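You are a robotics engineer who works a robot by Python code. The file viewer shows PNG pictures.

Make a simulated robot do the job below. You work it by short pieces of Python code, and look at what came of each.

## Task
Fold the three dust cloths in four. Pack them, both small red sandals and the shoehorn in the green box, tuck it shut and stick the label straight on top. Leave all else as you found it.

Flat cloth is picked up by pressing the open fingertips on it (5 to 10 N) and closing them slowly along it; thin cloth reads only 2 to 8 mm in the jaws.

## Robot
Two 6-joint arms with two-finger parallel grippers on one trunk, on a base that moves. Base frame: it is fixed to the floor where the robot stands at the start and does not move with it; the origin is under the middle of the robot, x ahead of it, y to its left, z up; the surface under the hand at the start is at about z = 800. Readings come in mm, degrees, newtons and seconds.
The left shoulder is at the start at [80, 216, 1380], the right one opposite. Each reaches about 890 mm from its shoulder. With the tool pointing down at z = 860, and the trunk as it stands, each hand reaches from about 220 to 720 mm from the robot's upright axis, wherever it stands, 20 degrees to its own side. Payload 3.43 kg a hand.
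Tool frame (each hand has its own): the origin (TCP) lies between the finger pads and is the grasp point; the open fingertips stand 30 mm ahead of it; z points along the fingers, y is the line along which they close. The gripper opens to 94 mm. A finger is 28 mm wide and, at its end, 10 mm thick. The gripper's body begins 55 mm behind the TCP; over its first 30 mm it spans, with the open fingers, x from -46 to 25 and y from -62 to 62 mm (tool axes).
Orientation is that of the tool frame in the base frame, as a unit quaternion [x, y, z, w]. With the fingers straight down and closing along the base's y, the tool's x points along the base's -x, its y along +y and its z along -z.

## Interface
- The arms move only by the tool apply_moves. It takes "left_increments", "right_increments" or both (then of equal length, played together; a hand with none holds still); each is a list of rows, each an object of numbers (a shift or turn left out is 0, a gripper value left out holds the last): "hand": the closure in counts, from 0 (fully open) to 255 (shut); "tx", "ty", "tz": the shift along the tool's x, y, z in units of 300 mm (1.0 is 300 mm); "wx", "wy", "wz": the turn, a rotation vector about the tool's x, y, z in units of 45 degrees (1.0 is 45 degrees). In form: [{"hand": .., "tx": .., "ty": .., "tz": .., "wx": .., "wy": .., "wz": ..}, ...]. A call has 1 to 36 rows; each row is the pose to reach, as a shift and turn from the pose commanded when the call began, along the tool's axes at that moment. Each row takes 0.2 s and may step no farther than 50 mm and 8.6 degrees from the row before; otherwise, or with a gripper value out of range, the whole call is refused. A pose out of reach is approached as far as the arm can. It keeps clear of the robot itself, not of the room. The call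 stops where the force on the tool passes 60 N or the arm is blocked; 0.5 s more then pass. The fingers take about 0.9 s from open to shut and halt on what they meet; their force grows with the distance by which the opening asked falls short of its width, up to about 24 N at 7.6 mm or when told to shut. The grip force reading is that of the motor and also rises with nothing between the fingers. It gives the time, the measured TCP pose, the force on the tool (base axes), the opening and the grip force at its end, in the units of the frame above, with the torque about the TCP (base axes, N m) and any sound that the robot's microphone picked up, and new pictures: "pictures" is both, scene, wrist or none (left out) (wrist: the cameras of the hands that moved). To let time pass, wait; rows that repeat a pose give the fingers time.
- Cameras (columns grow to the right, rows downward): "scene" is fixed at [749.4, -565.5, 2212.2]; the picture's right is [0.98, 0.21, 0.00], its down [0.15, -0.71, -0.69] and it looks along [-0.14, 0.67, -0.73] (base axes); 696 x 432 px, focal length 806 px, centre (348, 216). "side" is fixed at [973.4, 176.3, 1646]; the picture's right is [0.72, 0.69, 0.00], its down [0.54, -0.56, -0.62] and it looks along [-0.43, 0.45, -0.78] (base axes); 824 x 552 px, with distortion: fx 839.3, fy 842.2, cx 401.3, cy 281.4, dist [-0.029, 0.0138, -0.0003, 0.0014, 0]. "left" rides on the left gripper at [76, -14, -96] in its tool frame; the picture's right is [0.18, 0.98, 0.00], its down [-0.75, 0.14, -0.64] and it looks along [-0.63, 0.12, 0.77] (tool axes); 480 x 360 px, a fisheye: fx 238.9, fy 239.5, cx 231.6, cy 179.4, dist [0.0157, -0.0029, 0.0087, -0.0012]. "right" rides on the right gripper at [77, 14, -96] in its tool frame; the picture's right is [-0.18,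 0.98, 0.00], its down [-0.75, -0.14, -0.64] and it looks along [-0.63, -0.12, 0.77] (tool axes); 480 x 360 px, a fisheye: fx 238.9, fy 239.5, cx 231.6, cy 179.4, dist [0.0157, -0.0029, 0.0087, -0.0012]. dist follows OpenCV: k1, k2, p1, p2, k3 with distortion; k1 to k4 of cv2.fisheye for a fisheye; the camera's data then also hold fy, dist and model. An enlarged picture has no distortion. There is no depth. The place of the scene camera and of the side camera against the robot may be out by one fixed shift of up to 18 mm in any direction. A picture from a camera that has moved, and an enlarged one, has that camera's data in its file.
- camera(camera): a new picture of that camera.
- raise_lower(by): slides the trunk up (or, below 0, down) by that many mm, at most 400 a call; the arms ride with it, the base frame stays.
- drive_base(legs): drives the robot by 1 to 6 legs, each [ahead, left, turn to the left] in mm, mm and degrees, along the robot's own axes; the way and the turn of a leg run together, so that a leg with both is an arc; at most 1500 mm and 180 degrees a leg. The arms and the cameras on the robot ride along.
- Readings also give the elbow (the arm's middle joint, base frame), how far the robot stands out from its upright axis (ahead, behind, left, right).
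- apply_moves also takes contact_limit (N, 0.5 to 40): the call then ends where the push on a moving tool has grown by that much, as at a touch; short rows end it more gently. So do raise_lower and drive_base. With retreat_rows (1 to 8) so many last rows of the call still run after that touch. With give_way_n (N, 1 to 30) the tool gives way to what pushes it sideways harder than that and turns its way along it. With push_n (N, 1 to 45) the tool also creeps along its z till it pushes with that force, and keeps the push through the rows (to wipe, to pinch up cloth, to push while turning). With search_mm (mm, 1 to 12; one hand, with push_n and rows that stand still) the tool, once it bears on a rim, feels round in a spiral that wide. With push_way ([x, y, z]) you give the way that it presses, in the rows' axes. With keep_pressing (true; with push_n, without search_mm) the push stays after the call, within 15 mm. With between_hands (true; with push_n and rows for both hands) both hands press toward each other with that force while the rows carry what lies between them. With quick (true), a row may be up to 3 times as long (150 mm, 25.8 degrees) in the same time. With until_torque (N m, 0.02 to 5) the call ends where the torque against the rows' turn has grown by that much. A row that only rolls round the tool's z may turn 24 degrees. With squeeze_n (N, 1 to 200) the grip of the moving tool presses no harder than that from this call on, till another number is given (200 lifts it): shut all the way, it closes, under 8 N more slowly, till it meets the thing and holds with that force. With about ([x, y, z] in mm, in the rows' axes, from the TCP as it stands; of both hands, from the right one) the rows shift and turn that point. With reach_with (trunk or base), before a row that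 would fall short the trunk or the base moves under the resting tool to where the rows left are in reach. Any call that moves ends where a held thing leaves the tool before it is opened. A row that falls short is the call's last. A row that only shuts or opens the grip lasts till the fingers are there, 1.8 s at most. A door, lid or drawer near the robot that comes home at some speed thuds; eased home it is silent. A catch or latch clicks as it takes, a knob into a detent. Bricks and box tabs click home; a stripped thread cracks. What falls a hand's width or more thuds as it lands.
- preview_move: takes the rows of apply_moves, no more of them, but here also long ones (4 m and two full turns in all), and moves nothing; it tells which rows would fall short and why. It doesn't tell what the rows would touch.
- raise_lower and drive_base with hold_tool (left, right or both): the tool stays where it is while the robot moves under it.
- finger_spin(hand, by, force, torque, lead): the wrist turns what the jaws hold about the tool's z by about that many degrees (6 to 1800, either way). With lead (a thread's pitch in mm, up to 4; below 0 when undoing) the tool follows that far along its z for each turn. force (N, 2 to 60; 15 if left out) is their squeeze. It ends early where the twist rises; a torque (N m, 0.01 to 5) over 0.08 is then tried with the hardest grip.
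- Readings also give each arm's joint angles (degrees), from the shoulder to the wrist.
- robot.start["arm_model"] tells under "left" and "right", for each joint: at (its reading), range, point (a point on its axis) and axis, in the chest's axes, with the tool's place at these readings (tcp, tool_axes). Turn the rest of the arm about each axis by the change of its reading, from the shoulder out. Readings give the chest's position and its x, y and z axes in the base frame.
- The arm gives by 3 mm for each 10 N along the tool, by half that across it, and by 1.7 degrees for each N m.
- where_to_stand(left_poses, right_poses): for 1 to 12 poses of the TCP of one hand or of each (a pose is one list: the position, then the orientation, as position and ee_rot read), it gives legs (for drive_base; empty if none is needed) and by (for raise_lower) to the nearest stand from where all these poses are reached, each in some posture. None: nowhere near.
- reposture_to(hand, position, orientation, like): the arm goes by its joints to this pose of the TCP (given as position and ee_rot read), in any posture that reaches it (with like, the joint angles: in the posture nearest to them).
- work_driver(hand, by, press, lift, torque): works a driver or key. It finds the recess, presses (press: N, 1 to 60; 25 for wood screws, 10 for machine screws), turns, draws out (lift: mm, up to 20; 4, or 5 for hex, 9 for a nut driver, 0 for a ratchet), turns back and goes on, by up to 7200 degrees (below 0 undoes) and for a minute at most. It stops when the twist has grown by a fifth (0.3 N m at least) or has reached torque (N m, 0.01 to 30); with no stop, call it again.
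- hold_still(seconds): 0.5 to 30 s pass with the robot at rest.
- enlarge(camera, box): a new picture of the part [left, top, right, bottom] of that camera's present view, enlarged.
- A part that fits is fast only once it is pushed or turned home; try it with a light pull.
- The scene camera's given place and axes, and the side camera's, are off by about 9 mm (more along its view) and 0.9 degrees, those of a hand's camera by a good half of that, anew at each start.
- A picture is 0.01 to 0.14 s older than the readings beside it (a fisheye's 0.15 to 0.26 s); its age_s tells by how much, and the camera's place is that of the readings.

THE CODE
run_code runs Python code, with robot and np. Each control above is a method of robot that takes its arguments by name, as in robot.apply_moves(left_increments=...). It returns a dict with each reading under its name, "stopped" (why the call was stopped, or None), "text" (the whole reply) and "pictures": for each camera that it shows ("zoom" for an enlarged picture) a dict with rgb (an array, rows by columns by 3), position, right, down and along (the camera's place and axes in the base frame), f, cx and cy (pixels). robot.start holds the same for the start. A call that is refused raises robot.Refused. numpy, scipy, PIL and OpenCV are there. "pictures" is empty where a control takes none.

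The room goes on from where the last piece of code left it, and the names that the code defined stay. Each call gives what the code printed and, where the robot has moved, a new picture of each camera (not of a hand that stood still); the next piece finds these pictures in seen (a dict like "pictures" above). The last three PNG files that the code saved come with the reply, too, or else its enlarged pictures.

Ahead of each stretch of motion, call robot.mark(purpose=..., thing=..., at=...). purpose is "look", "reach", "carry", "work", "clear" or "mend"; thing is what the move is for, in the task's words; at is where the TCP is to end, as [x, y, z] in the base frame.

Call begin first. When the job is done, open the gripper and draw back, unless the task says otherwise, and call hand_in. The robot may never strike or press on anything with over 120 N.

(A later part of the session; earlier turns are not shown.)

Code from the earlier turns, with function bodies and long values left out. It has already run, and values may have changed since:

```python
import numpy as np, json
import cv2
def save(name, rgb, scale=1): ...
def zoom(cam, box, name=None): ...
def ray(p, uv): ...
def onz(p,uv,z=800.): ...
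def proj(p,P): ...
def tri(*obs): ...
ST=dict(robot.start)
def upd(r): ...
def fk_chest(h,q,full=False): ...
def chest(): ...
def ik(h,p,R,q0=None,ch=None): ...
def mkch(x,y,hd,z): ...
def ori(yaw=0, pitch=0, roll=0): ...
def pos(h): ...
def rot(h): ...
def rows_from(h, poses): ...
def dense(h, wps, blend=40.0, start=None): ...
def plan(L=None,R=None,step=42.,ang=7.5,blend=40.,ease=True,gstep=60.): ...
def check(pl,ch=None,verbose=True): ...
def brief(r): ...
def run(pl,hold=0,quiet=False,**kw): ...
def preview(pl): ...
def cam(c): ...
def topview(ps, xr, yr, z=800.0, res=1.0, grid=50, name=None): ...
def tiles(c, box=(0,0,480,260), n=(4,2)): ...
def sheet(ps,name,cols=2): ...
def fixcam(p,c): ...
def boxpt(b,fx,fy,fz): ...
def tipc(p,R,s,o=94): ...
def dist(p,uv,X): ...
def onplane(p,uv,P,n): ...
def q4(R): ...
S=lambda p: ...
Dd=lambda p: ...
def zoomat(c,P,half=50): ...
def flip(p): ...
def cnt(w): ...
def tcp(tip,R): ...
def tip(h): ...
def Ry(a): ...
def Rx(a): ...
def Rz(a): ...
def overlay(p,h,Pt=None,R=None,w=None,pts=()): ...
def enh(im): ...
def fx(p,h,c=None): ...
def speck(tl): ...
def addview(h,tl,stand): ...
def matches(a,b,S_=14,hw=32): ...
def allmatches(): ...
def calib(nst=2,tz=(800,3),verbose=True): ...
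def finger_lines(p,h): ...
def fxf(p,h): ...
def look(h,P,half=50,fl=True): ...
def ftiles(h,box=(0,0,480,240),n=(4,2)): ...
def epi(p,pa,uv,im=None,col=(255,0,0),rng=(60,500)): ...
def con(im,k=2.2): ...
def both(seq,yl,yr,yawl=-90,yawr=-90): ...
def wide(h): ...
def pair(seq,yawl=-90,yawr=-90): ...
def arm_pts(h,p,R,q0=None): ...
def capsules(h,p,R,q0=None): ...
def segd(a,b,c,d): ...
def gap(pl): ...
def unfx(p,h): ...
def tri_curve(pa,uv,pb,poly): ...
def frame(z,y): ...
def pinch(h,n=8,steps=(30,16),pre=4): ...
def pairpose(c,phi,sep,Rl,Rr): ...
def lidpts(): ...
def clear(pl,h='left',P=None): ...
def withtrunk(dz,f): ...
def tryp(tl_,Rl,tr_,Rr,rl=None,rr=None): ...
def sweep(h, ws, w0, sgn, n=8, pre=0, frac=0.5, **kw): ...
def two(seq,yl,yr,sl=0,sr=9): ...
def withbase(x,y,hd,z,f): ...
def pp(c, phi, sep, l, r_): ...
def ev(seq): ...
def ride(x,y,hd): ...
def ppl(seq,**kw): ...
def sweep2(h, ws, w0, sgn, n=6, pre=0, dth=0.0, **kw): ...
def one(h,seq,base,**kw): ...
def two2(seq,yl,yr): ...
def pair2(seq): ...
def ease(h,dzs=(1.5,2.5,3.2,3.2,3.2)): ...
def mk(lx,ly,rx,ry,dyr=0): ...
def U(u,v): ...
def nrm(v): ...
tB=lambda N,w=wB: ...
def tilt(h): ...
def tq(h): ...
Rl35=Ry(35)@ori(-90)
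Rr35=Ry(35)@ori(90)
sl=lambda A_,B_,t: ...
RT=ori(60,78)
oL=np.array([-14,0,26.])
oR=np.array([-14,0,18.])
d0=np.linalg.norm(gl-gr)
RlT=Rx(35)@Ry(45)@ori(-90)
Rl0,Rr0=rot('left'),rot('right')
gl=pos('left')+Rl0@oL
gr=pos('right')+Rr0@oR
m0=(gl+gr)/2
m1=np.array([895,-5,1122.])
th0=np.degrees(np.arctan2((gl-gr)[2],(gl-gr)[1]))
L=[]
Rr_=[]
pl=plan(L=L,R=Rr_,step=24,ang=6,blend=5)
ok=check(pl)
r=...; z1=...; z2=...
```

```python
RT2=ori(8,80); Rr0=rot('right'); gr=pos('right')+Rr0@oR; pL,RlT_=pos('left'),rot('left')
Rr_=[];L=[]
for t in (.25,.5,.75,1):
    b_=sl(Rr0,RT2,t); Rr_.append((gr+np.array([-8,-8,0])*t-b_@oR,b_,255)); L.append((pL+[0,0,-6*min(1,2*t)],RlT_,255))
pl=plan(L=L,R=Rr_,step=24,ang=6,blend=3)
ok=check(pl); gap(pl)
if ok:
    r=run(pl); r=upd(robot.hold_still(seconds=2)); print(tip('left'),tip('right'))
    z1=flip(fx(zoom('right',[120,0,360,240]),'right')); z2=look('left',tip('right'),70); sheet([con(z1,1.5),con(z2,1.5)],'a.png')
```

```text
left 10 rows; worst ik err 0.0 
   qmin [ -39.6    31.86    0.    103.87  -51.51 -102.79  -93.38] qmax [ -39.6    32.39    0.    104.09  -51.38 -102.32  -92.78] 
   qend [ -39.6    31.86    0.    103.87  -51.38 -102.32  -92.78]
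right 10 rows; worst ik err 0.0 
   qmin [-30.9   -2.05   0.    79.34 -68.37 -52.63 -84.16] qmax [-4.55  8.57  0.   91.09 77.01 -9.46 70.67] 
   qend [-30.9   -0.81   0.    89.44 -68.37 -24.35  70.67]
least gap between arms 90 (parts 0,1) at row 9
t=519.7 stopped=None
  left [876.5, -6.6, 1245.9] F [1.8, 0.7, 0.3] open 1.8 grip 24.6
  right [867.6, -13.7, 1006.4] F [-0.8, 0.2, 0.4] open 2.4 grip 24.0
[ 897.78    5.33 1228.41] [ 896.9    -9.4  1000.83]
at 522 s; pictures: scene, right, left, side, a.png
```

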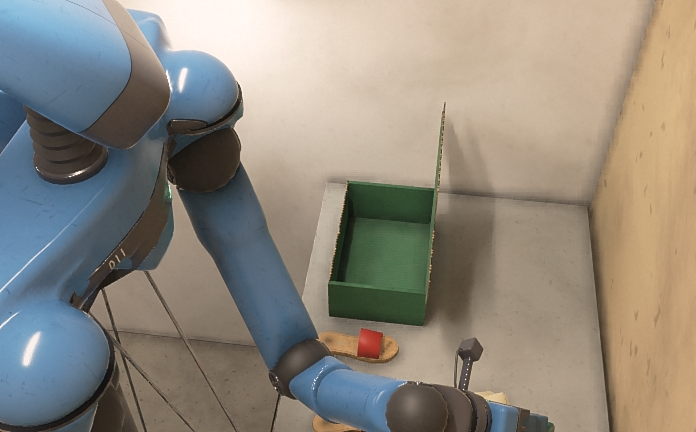

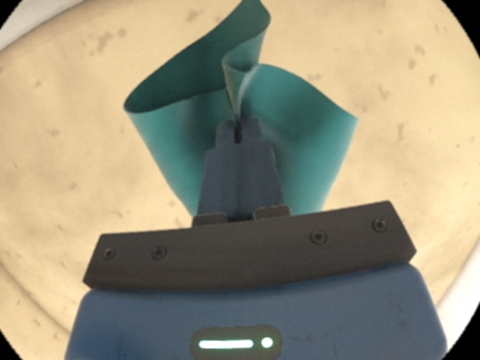

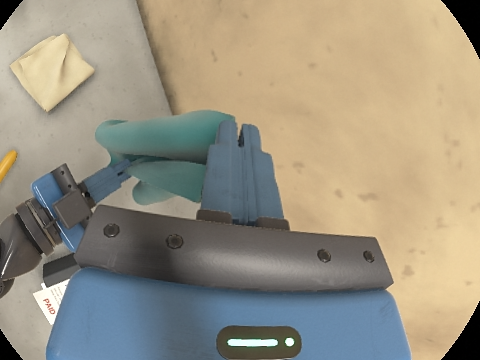

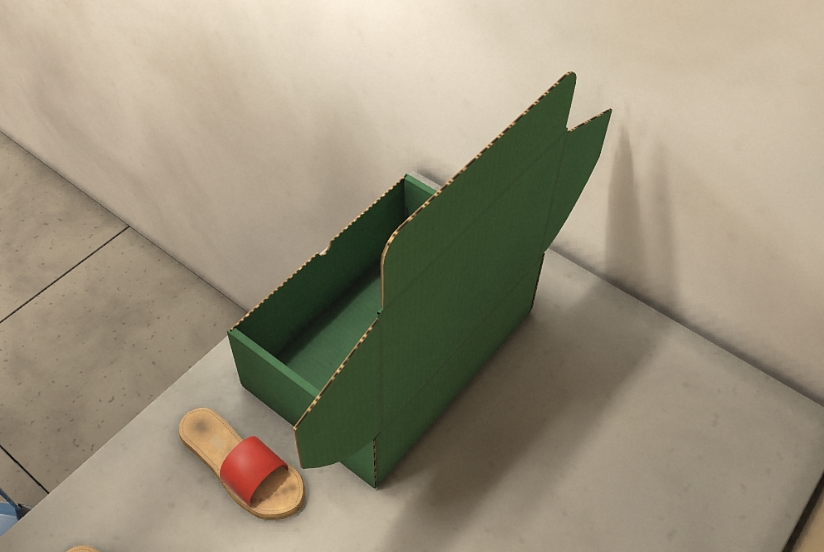

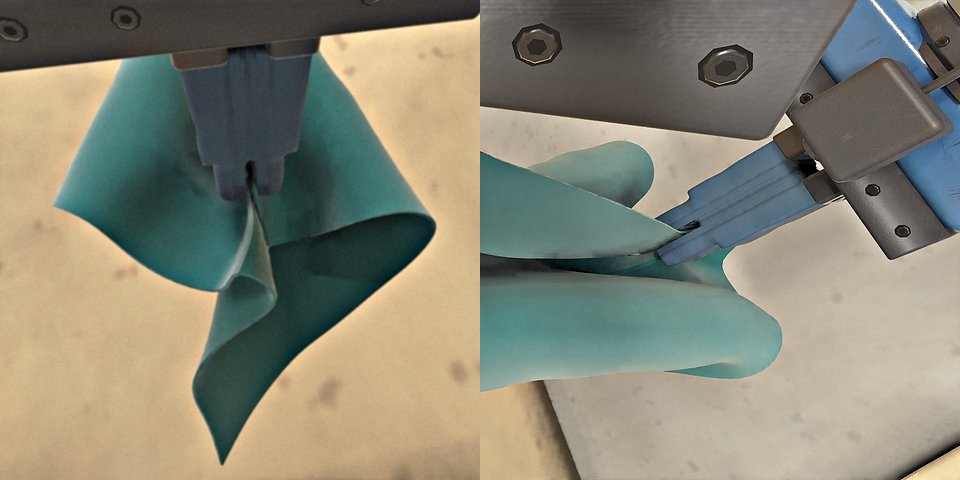

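```python
pR,RR_=pos('right'),rot('right'); pL=pos('left'); RL_=rot('left'); f=RR_[:,2]
c7=cnt(7.5)
rows={'right':[(pR,RR_,c7),(pR+2*f,RR_,c7),(pR+5*f,RR_,c7),(pR+7*f,RR_,c7),(pR+7*f,RR_,cnt(3.7)),(pR+7*f,RR_,255)],
      'left':[(pL,RL_,255),(pL+[0,0,2],RL_,255),(pL+[0,0,4],RL_,255),(pL+[0,0,6],RL_,255),(pL+[0,0,6],RL_,255),(pL+[0,0,6],RL_,255)]}
r=run(rows); r=upd(robot.hold_still(seconds=2)); brief(r)
z1=flip(fx(zoom('right',[120,0,360,240]),'right')); z2=look('left',tip('right'),70); sheet([con(z1,1.5),con(z2,1.5)],'a.png')
```

```text
t=524.8 stopped=None
  left [876.9, -6.9, 1251.9] F [0.9, 1.0, -0.6] open 1.8 grip 23.9
  right [875.0, -12.8, 1004.9] F [0.3, -1.4, 0.3] open 2.1 grip 24.2
t=526.9 stopped=None
  left [876.9, -6.9, 1251.9] F [0.9, 0.9, -0.5] open 1.8 grip 23.8
  right [875.0, -12.8, 1004.9] F [0.2, -1.4, 0.4] open 2.1 grip 23.6
at 527 s; pictures: scene, right, left, side, a.png
```

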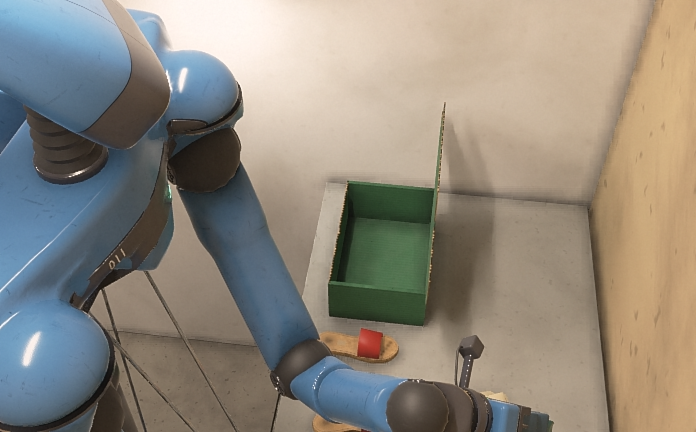

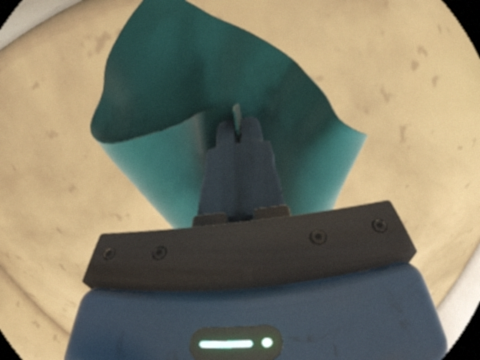

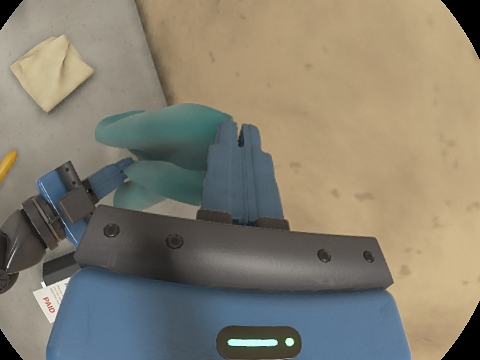

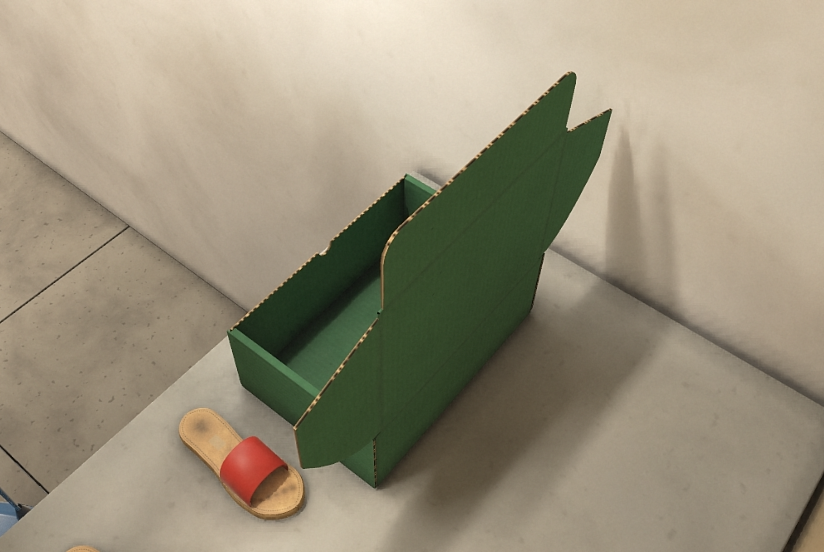

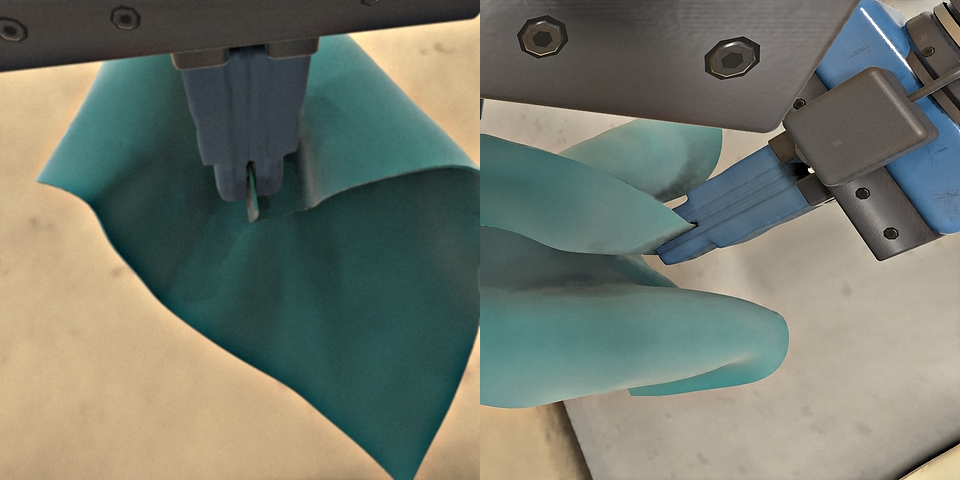

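```python
Rl0,Rr0=rot('left'),rot('right'); gl=pos('left')+Rl0@oL; gr=pos('right')+Rr0@oR; print(np.linalg.norm(gl-gr))
gl1=tcp((875,123,1108),Rl35)+Rl35@oL; gr1=tcp((875,-120,1112),Rr35)+Rr35@oR; print(np.linalg.norm(gl1-gr1))
m0=(gl+gr)/2; m1=(gl1+gr1)/2; u0=nrm(gl-gr); u1=nrm(gl1-gr1)
L=[];Rr_=[]
for t in np.linspace(0,1,9)[1:]:
    dd=min(np.linalg.norm(gl-gr),np.linalg.norm(gl1-gr1))-8*np.sin(np.pi*t)
    u=nrm(u0*np.sin((1-t)*1.5)+u1*np.sin(t*1.5))*dd/2; m=m0+(m1-m0)*t
    a_=sl(Rl0,Rl35,t); b_=sl(Rr0,Rr35,t); L.append((m+u-a_@oL,a_,255)); Rr_.append((m-u-b_@oR,b_,255))
pl=plan(L=L,R=Rr_,step=22,ang=5.5,blend=5)
ok=check(pl); gap(pl); clear(pl)
q=np.array(ST['right_joint angles'])
for p,R,g_ in pl['right']: q,e=ik('right',p,R,q); print(q[4:].round(),end='')
```

```text
213.49245121084374
215.3077465648519
left 19 rows; worst ik err 0.0 
   qmin [ -38.91   14.39    0.    105.25  -50.42 -106.49  -93.42] qmax [-13.36  32.17   0.   119.94  -7.72 -99.25 -80.23] 
   qend [-13.36  14.39   0.   119.21  -7.72 -99.25 -80.23]
right 19 rows; worst ik err 0.0 
   qmin [-29.25  -3.29   0.    89.89 -60.1  -99.92 -78.87] qmax [-12.32  15.25   0.   118.96   2.01 -22.59  59.91] 
   qend [-15.35  15.25   0.   118.82  -8.87 -99.92 -78.87]
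least gap between arms 95 (parts 0,1) at row 0
left arm to obstacle: 191 (part 6, row 18)
[-60. -23.  60.][-46. -23.  41.][-33. -24.  23.][-21. -27.   8.][-13. -30.  -5.][ -7. -35. -16.][ -3. -40. -24.][ -0. -46. -31.][  1. -51. -37.][  2. -57. -43.][  2. -63. -47.][  2. -68. -52.][  1. -74. -56.][ -0. -79. -60.][ -2. -84. -64.][ -3. -89. -68.][ -5. -94. -73.][ -8. -98. -77.][  -9. -100.  -79.]
at 527 s; pictures: none, as the robot has not moved
```

```python
robot.mark(purpose='work',thing='teal dust cloth (spread)',at=list(pl['right'][-1][0]))
r=run(pl); r=upd(robot.hold_still(seconds=3)); brief(r); print(tip('left'),tip('right'))
a=flip(fx(zoom('right',[190,0,390,200]),'right')); b=flip(fx(zoom('left',[90,0,290,200]),'left'))
sheet([con(a,1.5),con(b,1.5)],'a.png')
```

```text
t=531.0 stopped=None
  left [857.7, 122.4, 1132.5] F [1.6, 2.7, 1.3] open 1.8 grip 24.2
  right [857.0, -118.7, 1136.4] F [0.9, 1.7, -0.7] open 2.1 grip 24.1
t=534.1 stopped=None
  left [857.7, 122.1, 1132.6] F [0.7, 1.4, 1.8] open 1.8 grip 23.7
  right [856.2, -119.0, 1136.1] F [-0.4, -1.1, -0.1] open 2.1 grip 24.1
[ 875.01  122.26 1108.1 ] [ 873.44 -118.94 1111.55]
at 534 s; pictures: scene, right, left, side, a.png
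```

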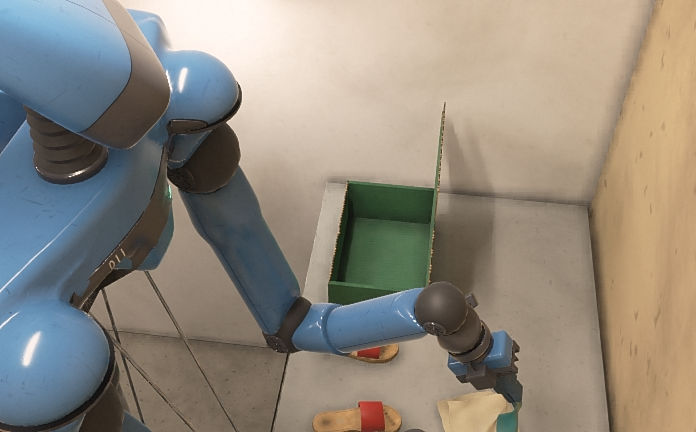

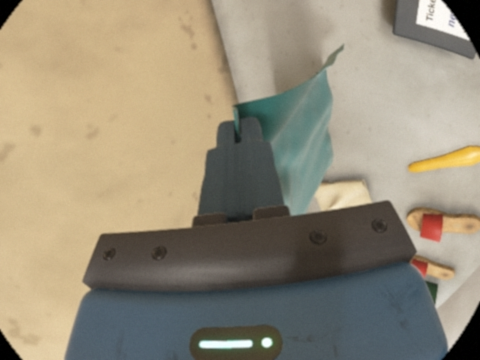

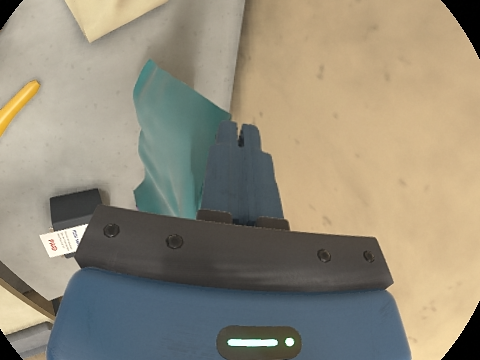

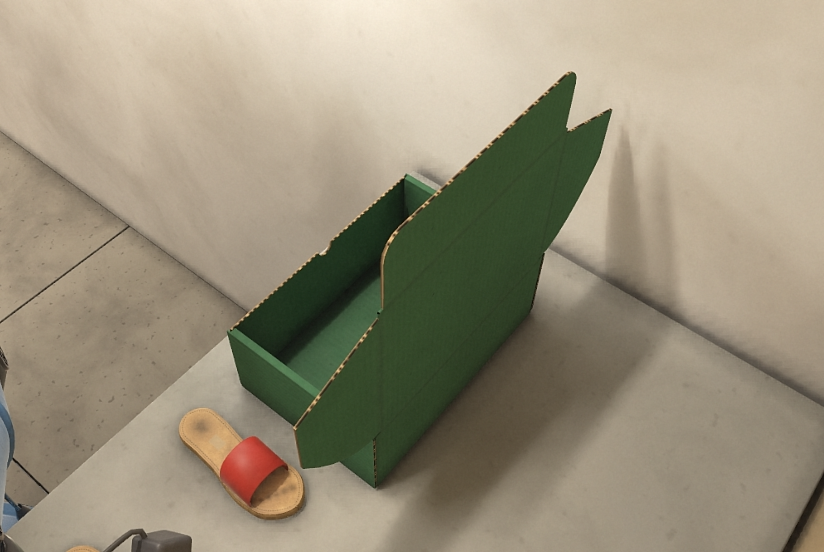

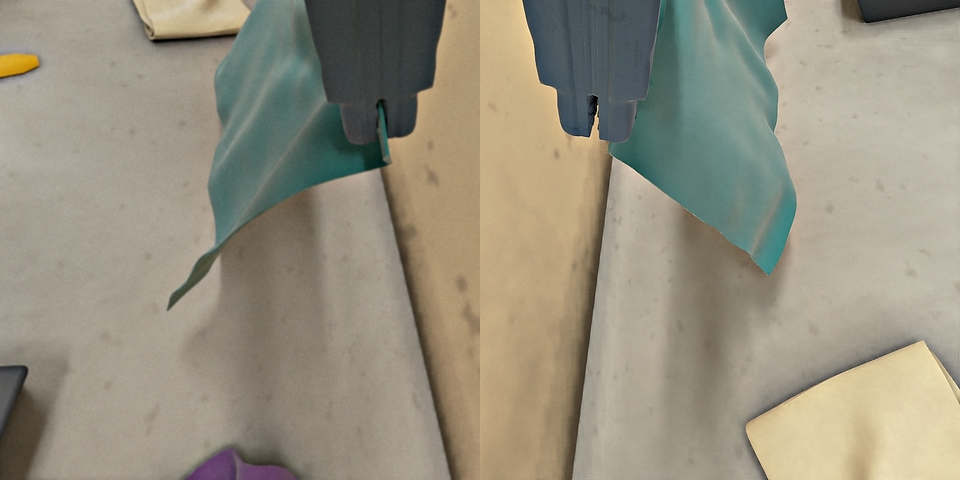

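```python
print(tri((a,(168,310)),(b,(307,20))))
for z in (830,845,860): print(z,onz(a,(168,310),z).round(),onz(b,(288,275),z).round())
print(rot('right').T@(onplane(a,(388,162),tip('right'),rot('right')[:,1])-tip('right')))
print(onz(b,(266,425),803),onz(b,(440,342),803))
```

```text
(array([ 863.48, -133.34,  859.79]), array([0.54, 0.54]))
830 [ 870. -128.  830.] [909. 109. 830.]
845 [ 867. -131.  845.] [904. 113. 845.]
860 [ 864. -133.  860.] [899. 117. 860.]
[19.4   0.    4.96]
[940.53 203.53 803.  ] [817.91 139.15 803.  ]
at 534 s; pictures: none, as the robot has not moved
```

```python
seq=[(845,1104,36),(780,1086,37),(815,1056,35),(898,1000,33),(982,940,32)]
w=both(seq,125,-125,-90,90); w['L']=[(p+[0,0,-4],R) for p,R in w['L']]
pl=plan(**w,step=24)
ok=check(pl); gap(pl); clear(pl)
if ok:
    robot.mark(purpose='work',thing='teal dust cloth (lay out for the first fold)',at=list(pl['right'][-1][0]))
    r=run(pl); print(tip('left'),tip('right'))
    TR=[fx(zoom('right',b_),'right') for b_ in ([260,40,400,180],[340,40,480,180],[300,130,440,270])]
    TL=[fx(zoom('left',b_),'left') for b_ in ([80,40,220,180],[0,40,140,180],[40,130,180,270])]
    i1=topview(TL,(760,1040),(-20,200),z=801,res=.55,grid=20,name='a.png'); i2=topview(TR,(760,1040),(-200,20),z=801,res=.55,grid=20,name='b.png')
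```

```text
left 15 rows; worst ik err 0.0 
   qmin [-16.58  -0.67   0.    74.3   -9.91 -98.85 -80.04] qmax [ -9.91  23.07   0.   131.75  -5.74 -65.86 -77.29] 
   qend [ -9.91  23.07   0.    74.3   -5.74 -65.86 -79.21]
right 15 rows; worst ik err 0.0 
   qmin [-18.49   0.19   0.    74.46 -11.05 -99.65 -78.63] qmax [-11.11  23.44   0.   131.6   -6.4  -66.52 -75.98] 
   qend [-11.11  23.44   0.    74.46  -6.4  -66.52 -78.  ]
least gap between arms 136 (parts 5,5) at row 0
left arm to obstacle: 138 (part 6, row 6)
t=537.5 stopped=None
  left [965.9, 124.3, 960.7] F [0.2, -1.4, 0.5] open 1.8 grip 23.9
  right [967.2, -124.8, 965.3] F [0.0, -1.3, -1.1] open 2.1 grip 24.1
[981.84 124.08 935.29] [ 983.07 -124.91  939.84]
at 538 s; pictures: scene, right, left, side, a.png, b.png
```

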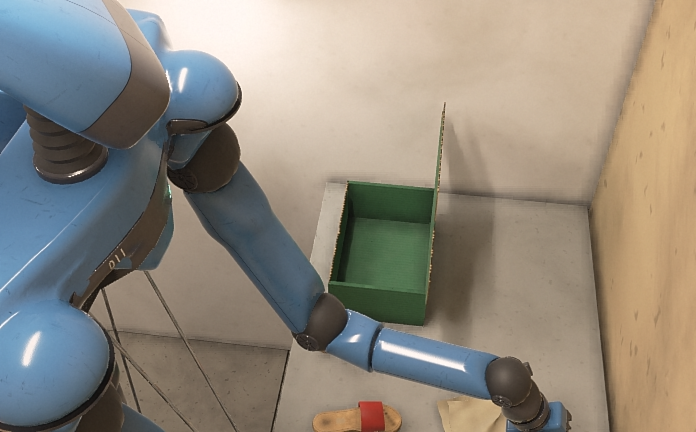

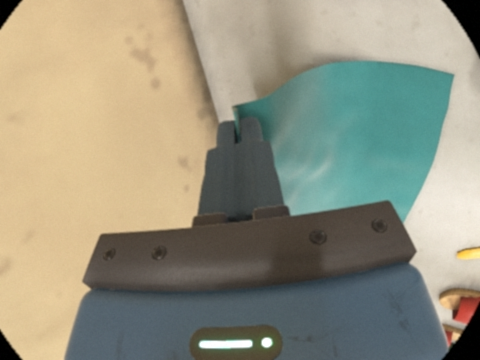

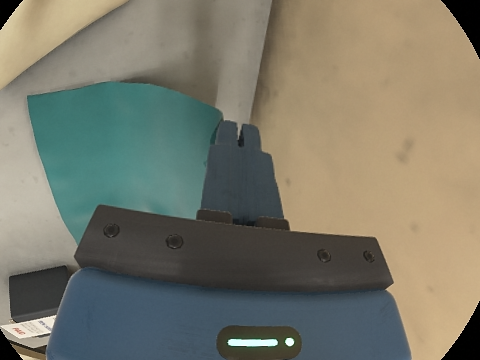

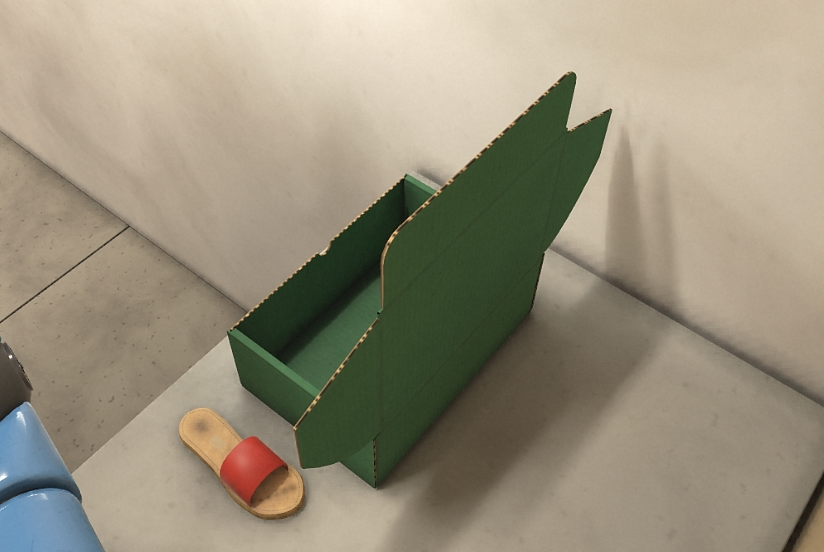

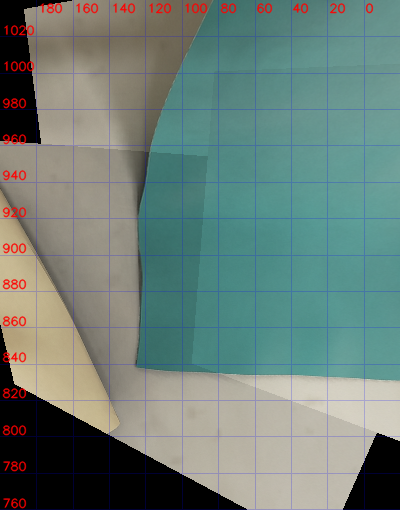

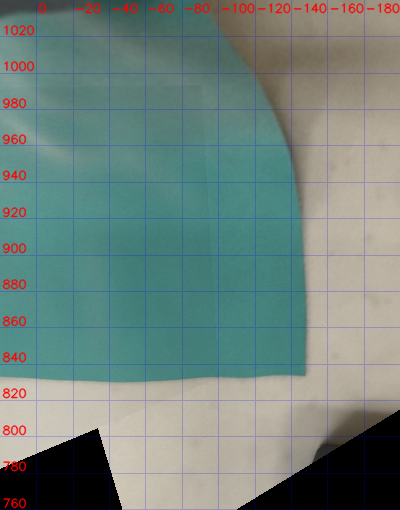

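```python
w=pair([((968,125,888),(963,-125,892),28),((922,126.5,846),(905,-124.5,848),20),((882,127.5,824),(855,-124,824),12)],-90,90)
pl=plan(**w,step=22)
ok=check(pl); gap(pl); clear(pl)
if ok:
    robot.mark(purpose='work',thing='teal dust cloth (first fold)',at=list(pl['right'][-1][0]))
    r=run(pl); print(tip('left'),tip('right'))
    a=look('right',tip('right')+[0,0,-10],75); b=look('left',tip('left')+[0,0,-10],75)
    sheet([con(a,1.6),con(b,1.6)],'a.png')
```

```text
left 9 rows; worst ik err 0.0 
   qmin [-10.11  20.03   0.    64.26  -5.26 -72.47 -79.44] qmax [ -9.84  23.09   0.    72.88  -2.19 -63.04 -78.8 ] 
   qend [-10.11  20.03   0.    64.26  -2.19 -72.47 -79.44]
right 9 rows; worst ik err 0.0 
   qmin [-12.51  15.59   0.    69.06  -6.51 -74.66 -77.83] qmax [-11.21  23.42   0.    73.02  -2.69 -64.29 -77.05] 
   qend [-12.51  15.59   0.    70.79  -2.69 -74.66 -77.05]
least gap between arms 142 (parts 5,5) at row 0
left arm to obstacle: 145 (part 1, row 8)
t=539.9 stopped=None
  left [874.3, 126.9, 854.7] F [0.3, -0.9, 0.6] open 1.8 grip 23.7
  right [848.3, -124.1, 853.2] F [1.4, 2.2, 1.3] open 2.1 grip 23.5
[880.38 126.99 825.32] [ 854.59 -123.96  823.87]
at 540 s; pictures: scene, right, left, side, a.png
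```

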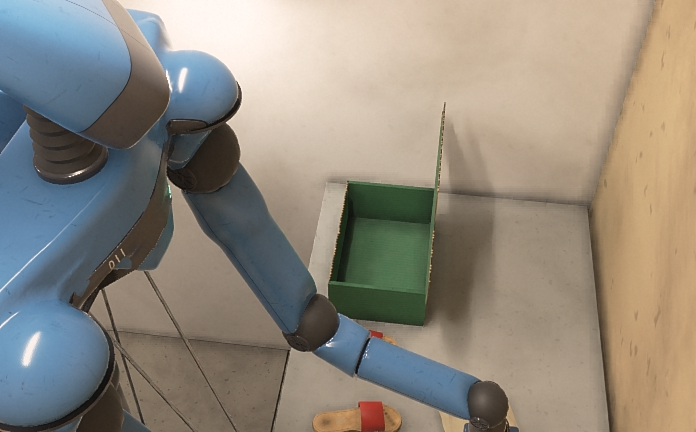

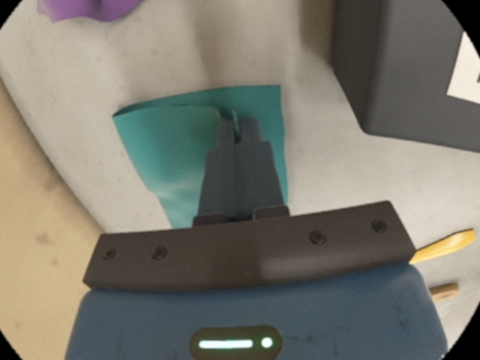

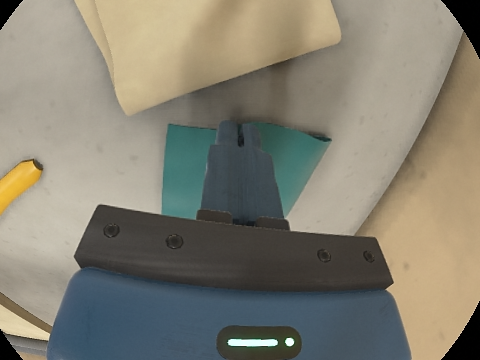

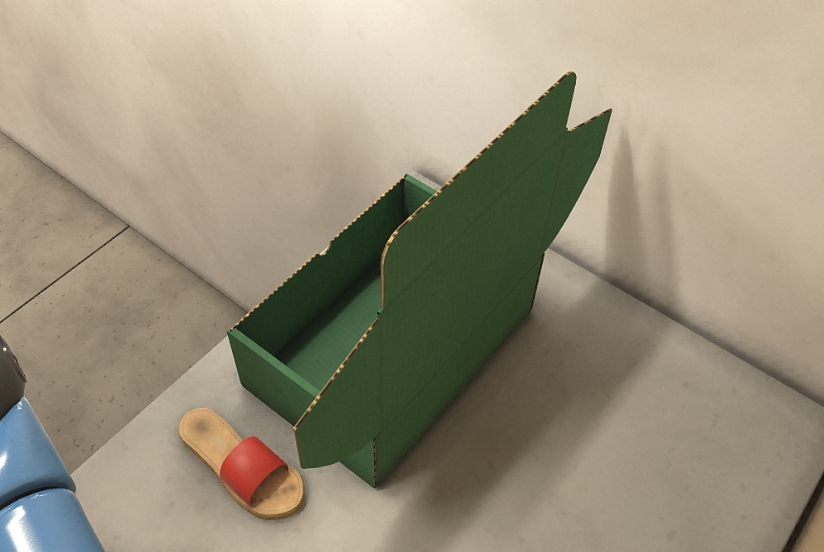

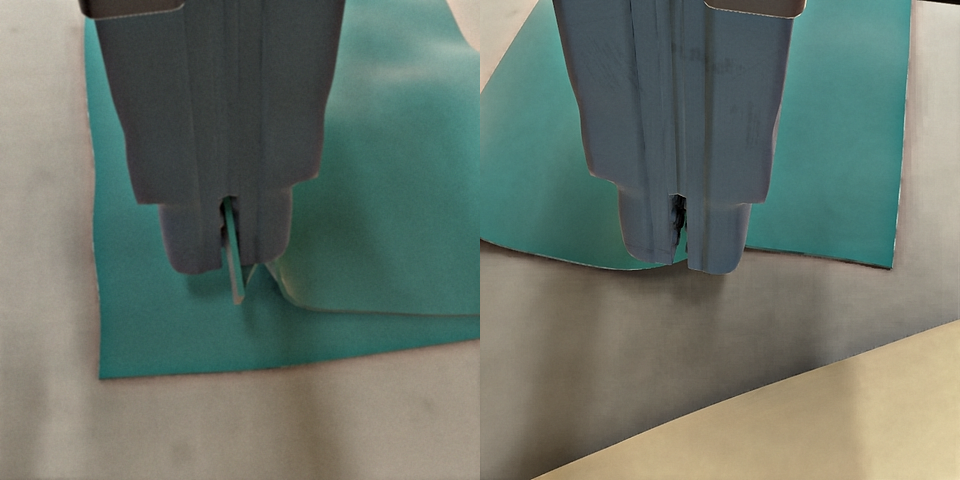

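```python
cl=flip(fx(zoom('left',[270,100,360,190]),'left')); cr=flip(fx(zoom('right',[100,70,200,170]),'right'))
sheet([con(cr,1.6),con(cl,1.6)],'a.png')
print('lowL',onz(b,(412,268),801),'lowR',onz(a,(100,379),801))
print('R edge',onz(a,(310,310),812),onz(a,(479,314),808),onz(a,(479,340),801),'L edge',onz(b,(130,268),815),onz(b,(0,240),810),onz(b,(270,248),801))
print(rot('right').T@(onplane(a,(237,301),tip('right'),rot('right')[:,1])-tip('right')))
```

```text
lowL [839.15 125.55 801.  ] lowR [ 828.39 -148.94  801.  ]
R edge [ 872.97 -142.74  812.  ] [ 916.56 -145.54  808.  ] [ 918.62 -149.18  801.  ] L edge [901.53 138.35 815.  ] [941.31 131.02 810.  ] [873.07 122.92 801.  ]
[14.51 -0.   14.28]
at 540 s; pictures: a.png
```

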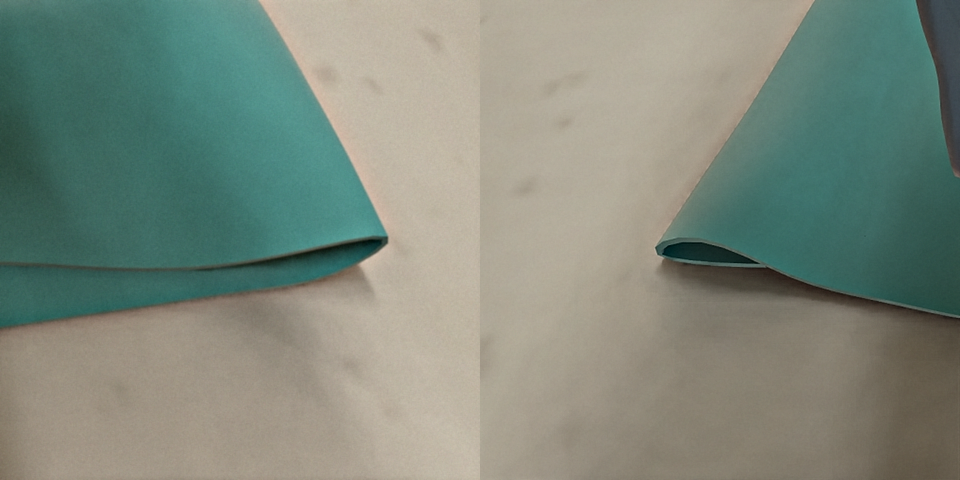

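```python
for z in (806,810,814):
    cR=onz(cr,(387,241),z); cL=onz(cl,(176,250),z)
    print(z,cR.round(1),cL.round(1),'flat corner x: R',round(cR[0]-(274-(cR[0]-828.4)-5),1),'L',round(cL[0]-(274-(cL[0]-839.2)-5),1))
```

```text
806 [ 963.6 -143.2  806. ] [972.1 125.4 806. ] flat corner x: R 829.8 L 836.0
810 [ 959.5 -144.8  810. ] [968.4 127.7 810. ] flat corner x: R 821.5 L 828.6
814 [ 955.3 -146.4  814. ] [964.7 129.9 814. ] flat corner x: R 813.3 L 821.2
at 540 s; pictures: none, as the robot has not moved
```

```python
Rl,Rr=Ry(10)@ori(-90),Ry(10)@ori(90)
tl_,tr_=np.array([881,125.5,809.]),np.array([854.5,-125.5,811.])
rows={'left':[],'right':[]}
for dz,dx,g_ in [(8,0,255),(2,0,255),(0,0,255),(0,0,cnt(16)),(1,-5,cnt(32)),(6,-7,cnt(40)),(22,-7,cnt(40)),(48,-7,cnt(40)),(70,-7,cnt(40))]:
    rows['left'].append((tcp(tl_+[dx,0,dz],Rl),Rl,g_)); rows['right'].append((tcp(tr_+[dx,0,dz],Rr),Rr,g_))
r=run({h:v[:3] for h,v in rows.items()},quiet=True)
robot.mark(purpose='clear',thing='teal dust cloth',at=list(rows['right'][-1][0]))
r=run({h:v[3:] for h,v in rows.items()})
TR=[fx(zoom('right',b_),'right') for b_ in ([100,20,240,160],[220,20,360,160],[170,100,310,240])]
TL=[fx(zoom('left',b_),'left') for b_ in ([110,40,250,180],[230,40,370,180],[170,100,310,240])]
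i1=topview(TL,(790,1000),(20,180),z=803,res=.35,grid=20,name='a.png'); i2=topview(TR,(790,1000),(-190,-30),z=803,res=.35,grid=20,name='b.png')
```

```text
t=542.7 stopped=None
  left [869.4, 125.3, 908.1] F [1.3, 1.2, 0.7] open 40.5 grip 0.1
  right [842.7, -126.1, 909.8] F [0.5, -0.2, -1.2] open 39.9 grip 0.0
at 543 s; pictures: scene, right, left, side, a.png, b.png
```

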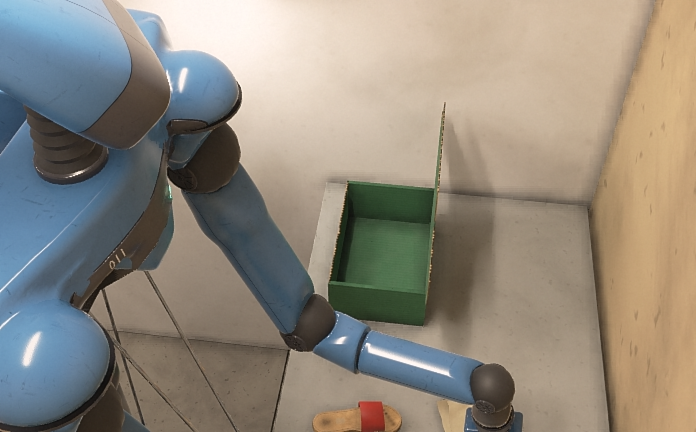

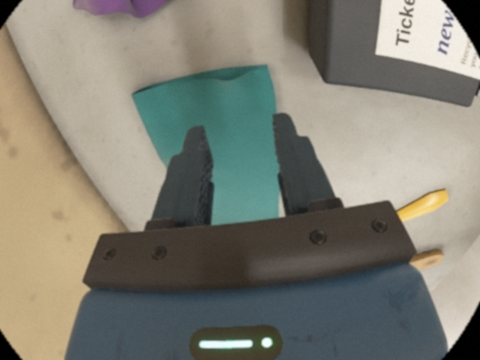

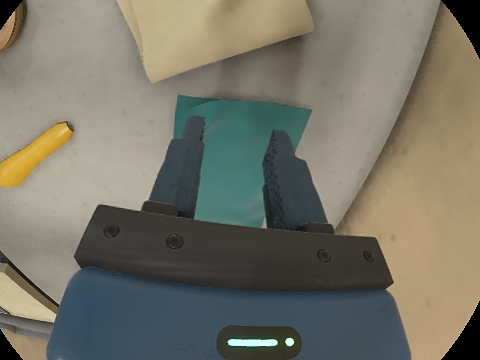

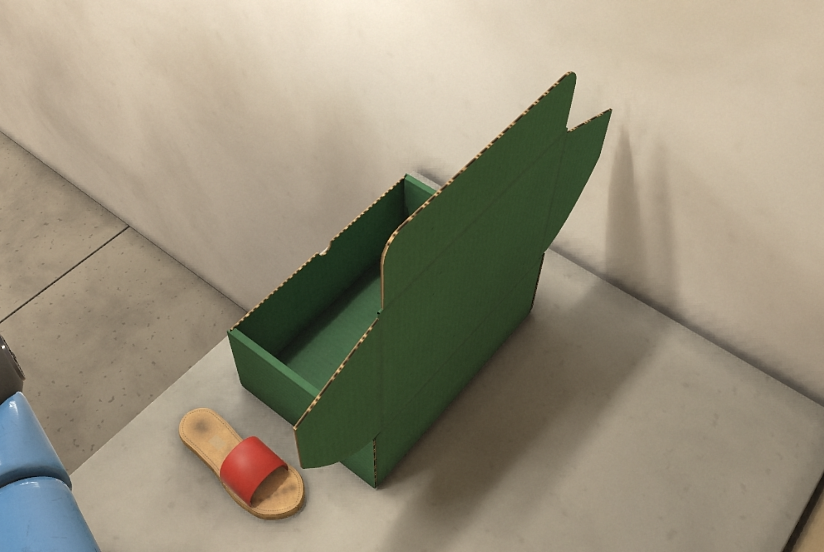

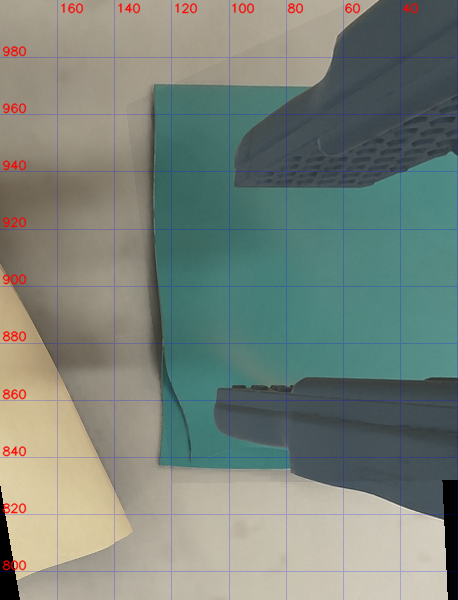

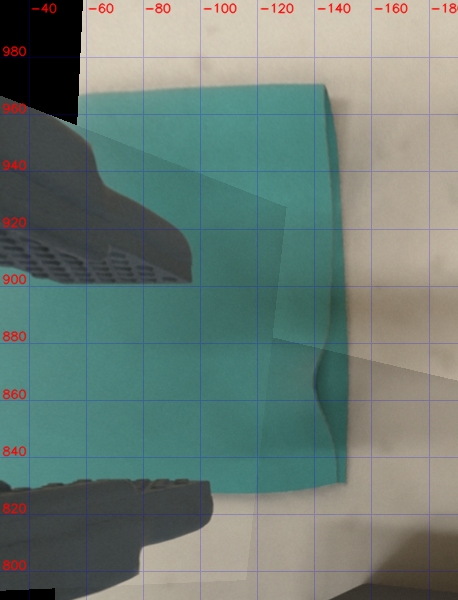

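```python
gx,gy=np.meshgrid(np.arange(646,792,8.),np.arange(-273,-140,8.)); BLK=np.stack([gx.ravel(),gy.ravel(),np.full(gx.size,874.)],1)
def tryq(tl_,Rl,tr_,Rr,rl=0,rr=-150):
    out=[]; pl={}; sav={}
    for h,t_,R_,r0 in (('left',tl_,Rl,rl),('right',tr_,Rr,rr)):
        q,e=ik(h,tcp(t_,R_),R_,[0 if h=='left' else -20,30,0,60,0,-90,r0]); sav[h]=ST[h+'_joint angles']; ST[h+'_joint angles']=list(q); pl[h]=[(tcp(t_,R_),R_,0)]; out.append('%s e%.0f q4 %.0f q7 %.0f'%(h[0],e,q[3],q[6]))
    import io,contextlib
    with contextlib.redirect_stdout(io.StringIO()):
        g_=gap(pl); c1=clear(pl); c2=clear(pl,'right',BLK); c3=clear(pl,'left',BLK)
    for h in sav: ST[h+'_joint angles']=sav[h]
    print('  ',out,'gap %.0f lid %.0f blkR %.0f blkL %.0f'%(g_,c1,c2,c3))
def keyposes(ry=6):
    tryq((844,-129,801),Rx(2)@ori(0),(960,-270,900),Ry(10)@ori(162))
    tryq((844,-110,816),Rx(-24)@Ry(12)@ori(0),(958,-125,801),ori(173))
    tryq(*pp((901,-13,897),0,114,(-18,18),(0,0)))
    tryq(*pp((901,83,817),0,112,(-11,20),(-5,ry)))
for bx_,by_,hd,z in [(289,-5,0,1260),(289,-5,0,1220),(300,-5,4,1260),(300,15,3,1260),(300,-5,6,1280)]:
    print(bx_,by_,hd,z); withbase(bx_,by_,hd,z,keyposes)
```

```text
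289 -5 0 1260
   ['l e0 q4 58 q7 36', 'r e0 q4 81 q7 -167'] gap 36 lid 256 blkR 76 blkL 35
   ['l e0 q4 89 q7 33', 'r e0 q4 55 q7 -164'] gap 12 lid 233 blkR 95 blkL 43
   ['l e0 q4 109 q7 29', 'r e0 q4 55 q7 -161'] gap 5 lid 199 blkR 143 blkL 128
   ['l e0 q4 107 q7 16', 'r e0 q4 18 q7 -149'] gap 14 lid 155 blkR 220 blkL 178
289 -5 0 1220
   ['l e0 q4 64 q7 36', 'r e2 q4 83 q7 -167'] gap 32 lid 256 blkR 49 blkL 35
   ['l e0 q4 94 q7 35', 'r e0 q4 61 q7 -164'] gap 1 lid 237 blkR 59 blkL 43
   ['l e0 q4 112 q7 30', 'r e0 q4 58 q7 -161'] gap -6 lid 199 blkR 116 blkL 128
   ['l e0 q4 111 q7 17', 'r e0 q4 34 q7 -151'] gap 6 lid 155 blkR 158 blkL 178
300 -5 4 1260
   ['l e0 q4 56 q7 36', 'r e0 q4 88 q7 -167'] gap 32 lid 255 blkR 59 blkL 35
   ['l e0 q4 88 q7 34', 'r e0 q4 65 q7 -164'] gap 4 lid 231 blkR 69 blkL 43
   ['l e0 q4 108 q7 29', 'r e0 q4 66 q7 -160'] gap -5 lid 198 blkR 115 blkL 128
   ['l e0 q4 106 q7 16', 'r e0 q4 44 q7 -150'] gap 7 lid 154 blkR 151 blkL 178
300 15 3 1260
   ['l e0 q4 52 q7 38', 'r e0 q4 86 q7 -169'] gap 29 lid 244 blkR 63 blkL 35
   ['l e0 q4 86 q7 35', 'r e0 q4 65 q7 -166'] gap 2 lid 222 blkR 70 blkL 43
   ['l e0 q4 107 q7 31', 'r e0 q4 67 q7 -162'] gap -9 lid 190 blkR 115 blkL 128
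   ['l e0 q4 106 q7 19', 'r e0 q4 47 q7 -152'] gap 2 lid 149 blkR 146 blkL 178
300 -5 6 1280
   ['l e0 q4 49 q7 36', 'r e0 q4 88 q7 -168'] gap 33 lid 258 blkR 70 blkL 35
   ['l e0 q4 83 q7 32', 'r e0 q4 65 q7 -164'] gap 7 lid 230 blkR 81 blkL 43
   ['l e0 q4 104 q7 28', 'r e0 q4 67 q7 -160'] gap -3 lid 198 blkR 122 blkL 128
   ['l e0 q4 102 q7 16', 'r e0 q4 44 q7 -150'] gap 7 lid 153 blkR 159 blkL 178
at 543 s; pictures: none, as the robot has not moved
```

```python
robot.mark(purpose='reach',thing='teal dust cloth (right end of the strip)',at=[844,-130,860])
r=upd(robot.raise_lower(by=-190,hold_tool='both')); brief(r); print(ST['chest position'],tip('left'),tip('right'))
RL2=Rx(2)@ori(0); RRw=Ry(10)@ori(162)
Rm=Ry(14)@ori(-35); Rrm=Ry(12)@ori(135)
pl=plan(L=[(tcp((850,-20,890),Rm),Rm,cnt(41)),(tcp((843,-129,828),RL2),RL2,cnt(41))],R=[(tcp((935,-235,905),Rrm),Rrm,cnt(40)),(tcp((962,-275,905),RRw),RRw,cnt(40))],blend=40)
ok=check(pl); g_=gap(pl); clear(pl); clear(pl,'left',BLK); clear(pl,'right',BLK)
```

```text
t=545.4 stopped=None
  left [869.5, 125.9, 909.6] F [1.2, 1.3, -0.4] open 40.5 grip 0.0
  right [842.7, -126.1, 910.6] F [0.5, -1.0, 0.2] open 39.9 grip 0.1
[289.3, -5.1, 1301.8] [874.53 125.95 880.02] [ 847.81 -125.96  881.04]
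left 14 rows; worst ik err 0.0 
   qmin [ -36.26   23.52    0.     56.51   -7.03 -110.37  -75.82] qmax [-11.43  41.53   0.    97.06  -1.63 -99.21  36.02] 
   qend [-36.26  41.53   0.    56.51  -1.63 -99.21  36.02]
right 14 rows; worst ik err 0.0 
   qmin [ -11.1    20.87    0.     77.05   -1.86 -112.35 -167.26] qmax [   5.59   37.64    0.    101.3     1.   -104.73  -82.89] 
   qend [   5.59   37.64    0.     77.05    1.   -104.73 -167.26]
least gap between arms 36 (parts 1,1) at row 13
left arm to obstacle: 151 (part 1, row 0)
left arm to obstacle: 35 (part 7, row 13)
right arm to obstacle: 46 (part 7, row 0)
at 545 s; pictures: scene, side
```

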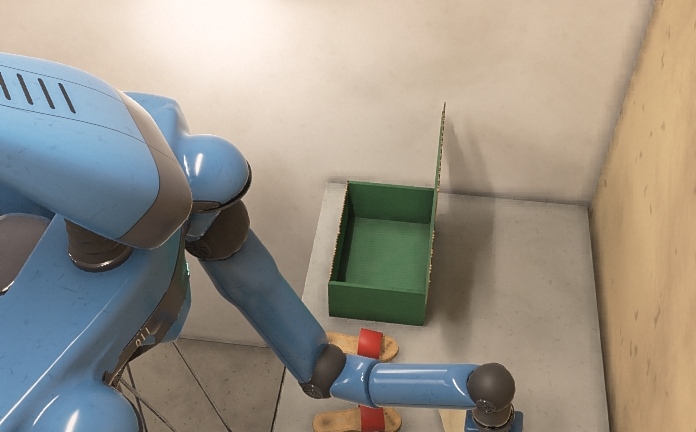

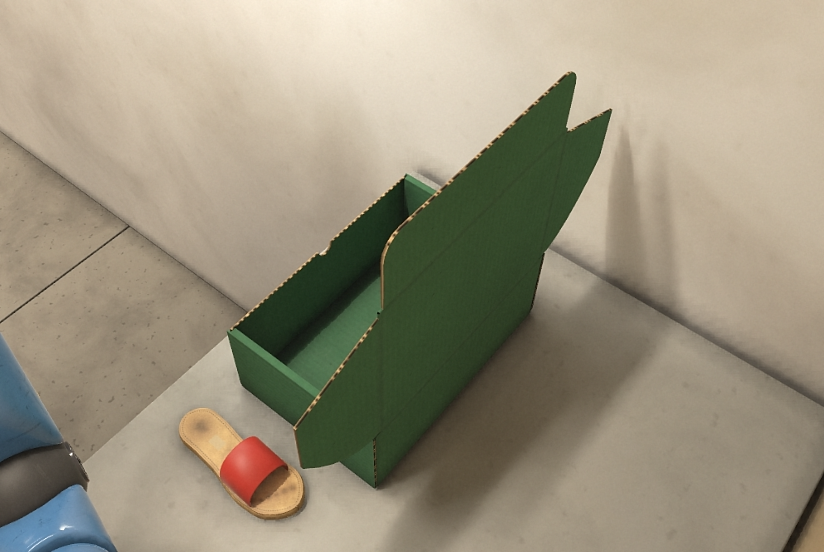

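```python
pl=plan(L=[(tcp((850,-20,895),Rm),Rm,cnt(41)),(tcp((843,-129,870),RL2),RL2,cnt(41))],R=[(tcp((935,-235,912),Rrm),Rrm,cnt(40)),(tcp((962,-275,928),RRw),RRw,cnt(40))],blend=40)
ok=check(pl); g_=gap(pl); clear(pl,'left',BLK); clear(pl,'right',BLK)
if ok and g_>5:
    r=run(pl,quiet=True); r=upd(robot.raise_lower(by=-42)); brief(r); print(tip('left'),tip('right'),ST['chest position'])
    a=look('left',(845,-140,801),60); save('a.png',cv2.resize(con(a,1.8),None,fx=1.6,fy=1.6,interpolation=cv2.INTER_CUBIC))
    topview([a],(815,885),(-175,-100),z=801.2,res=.12,grid=5,name='b.png')
```

```text
left 14 rows; worst ik err 0.0 
   qmin [ -36.26   23.61    0.     62.66   -7.1  -110.42  -75.82] qmax [ -11.43   42.29    0.     97.26   -1.68 -106.12   35.81] 
   qend [ -36.26   42.29    0.     62.66   -1.68 -106.12   35.81]
right 14 rows; worst ik err 0.0 
   qmin [ -11.1    20.9     0.     78.96   -1.86 -112.43 -167.2 ] qmax [   5.59   38.98    0.    101.34    1.01 -107.98  -82.89] 
   qend [   5.59   38.98    0.     78.96    1.01 -107.98 -167.2 ]
least gap between arms 31 (parts 1,1) at row 13
left arm to obstacle: 36 (part 7, row 13)
right arm to obstacle: 46 (part 7, row 0)
t=549.8 stopped=None
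  left [841.7, -130.0, 857.3] F [0.0, -1.1, 0.7] open 40.5 grip 0.1
  right [956.4, -275.2, 915.7] F [1.0, -1.3, -0.2] open 39.9 grip 0.1
[ 841.88 -128.86  827.32] [ 961.65 -275.31  886.16] [288.7, -5.1, 1259.1]
at 550 s; pictures: scene, right, left, side, a.png, b.png
```

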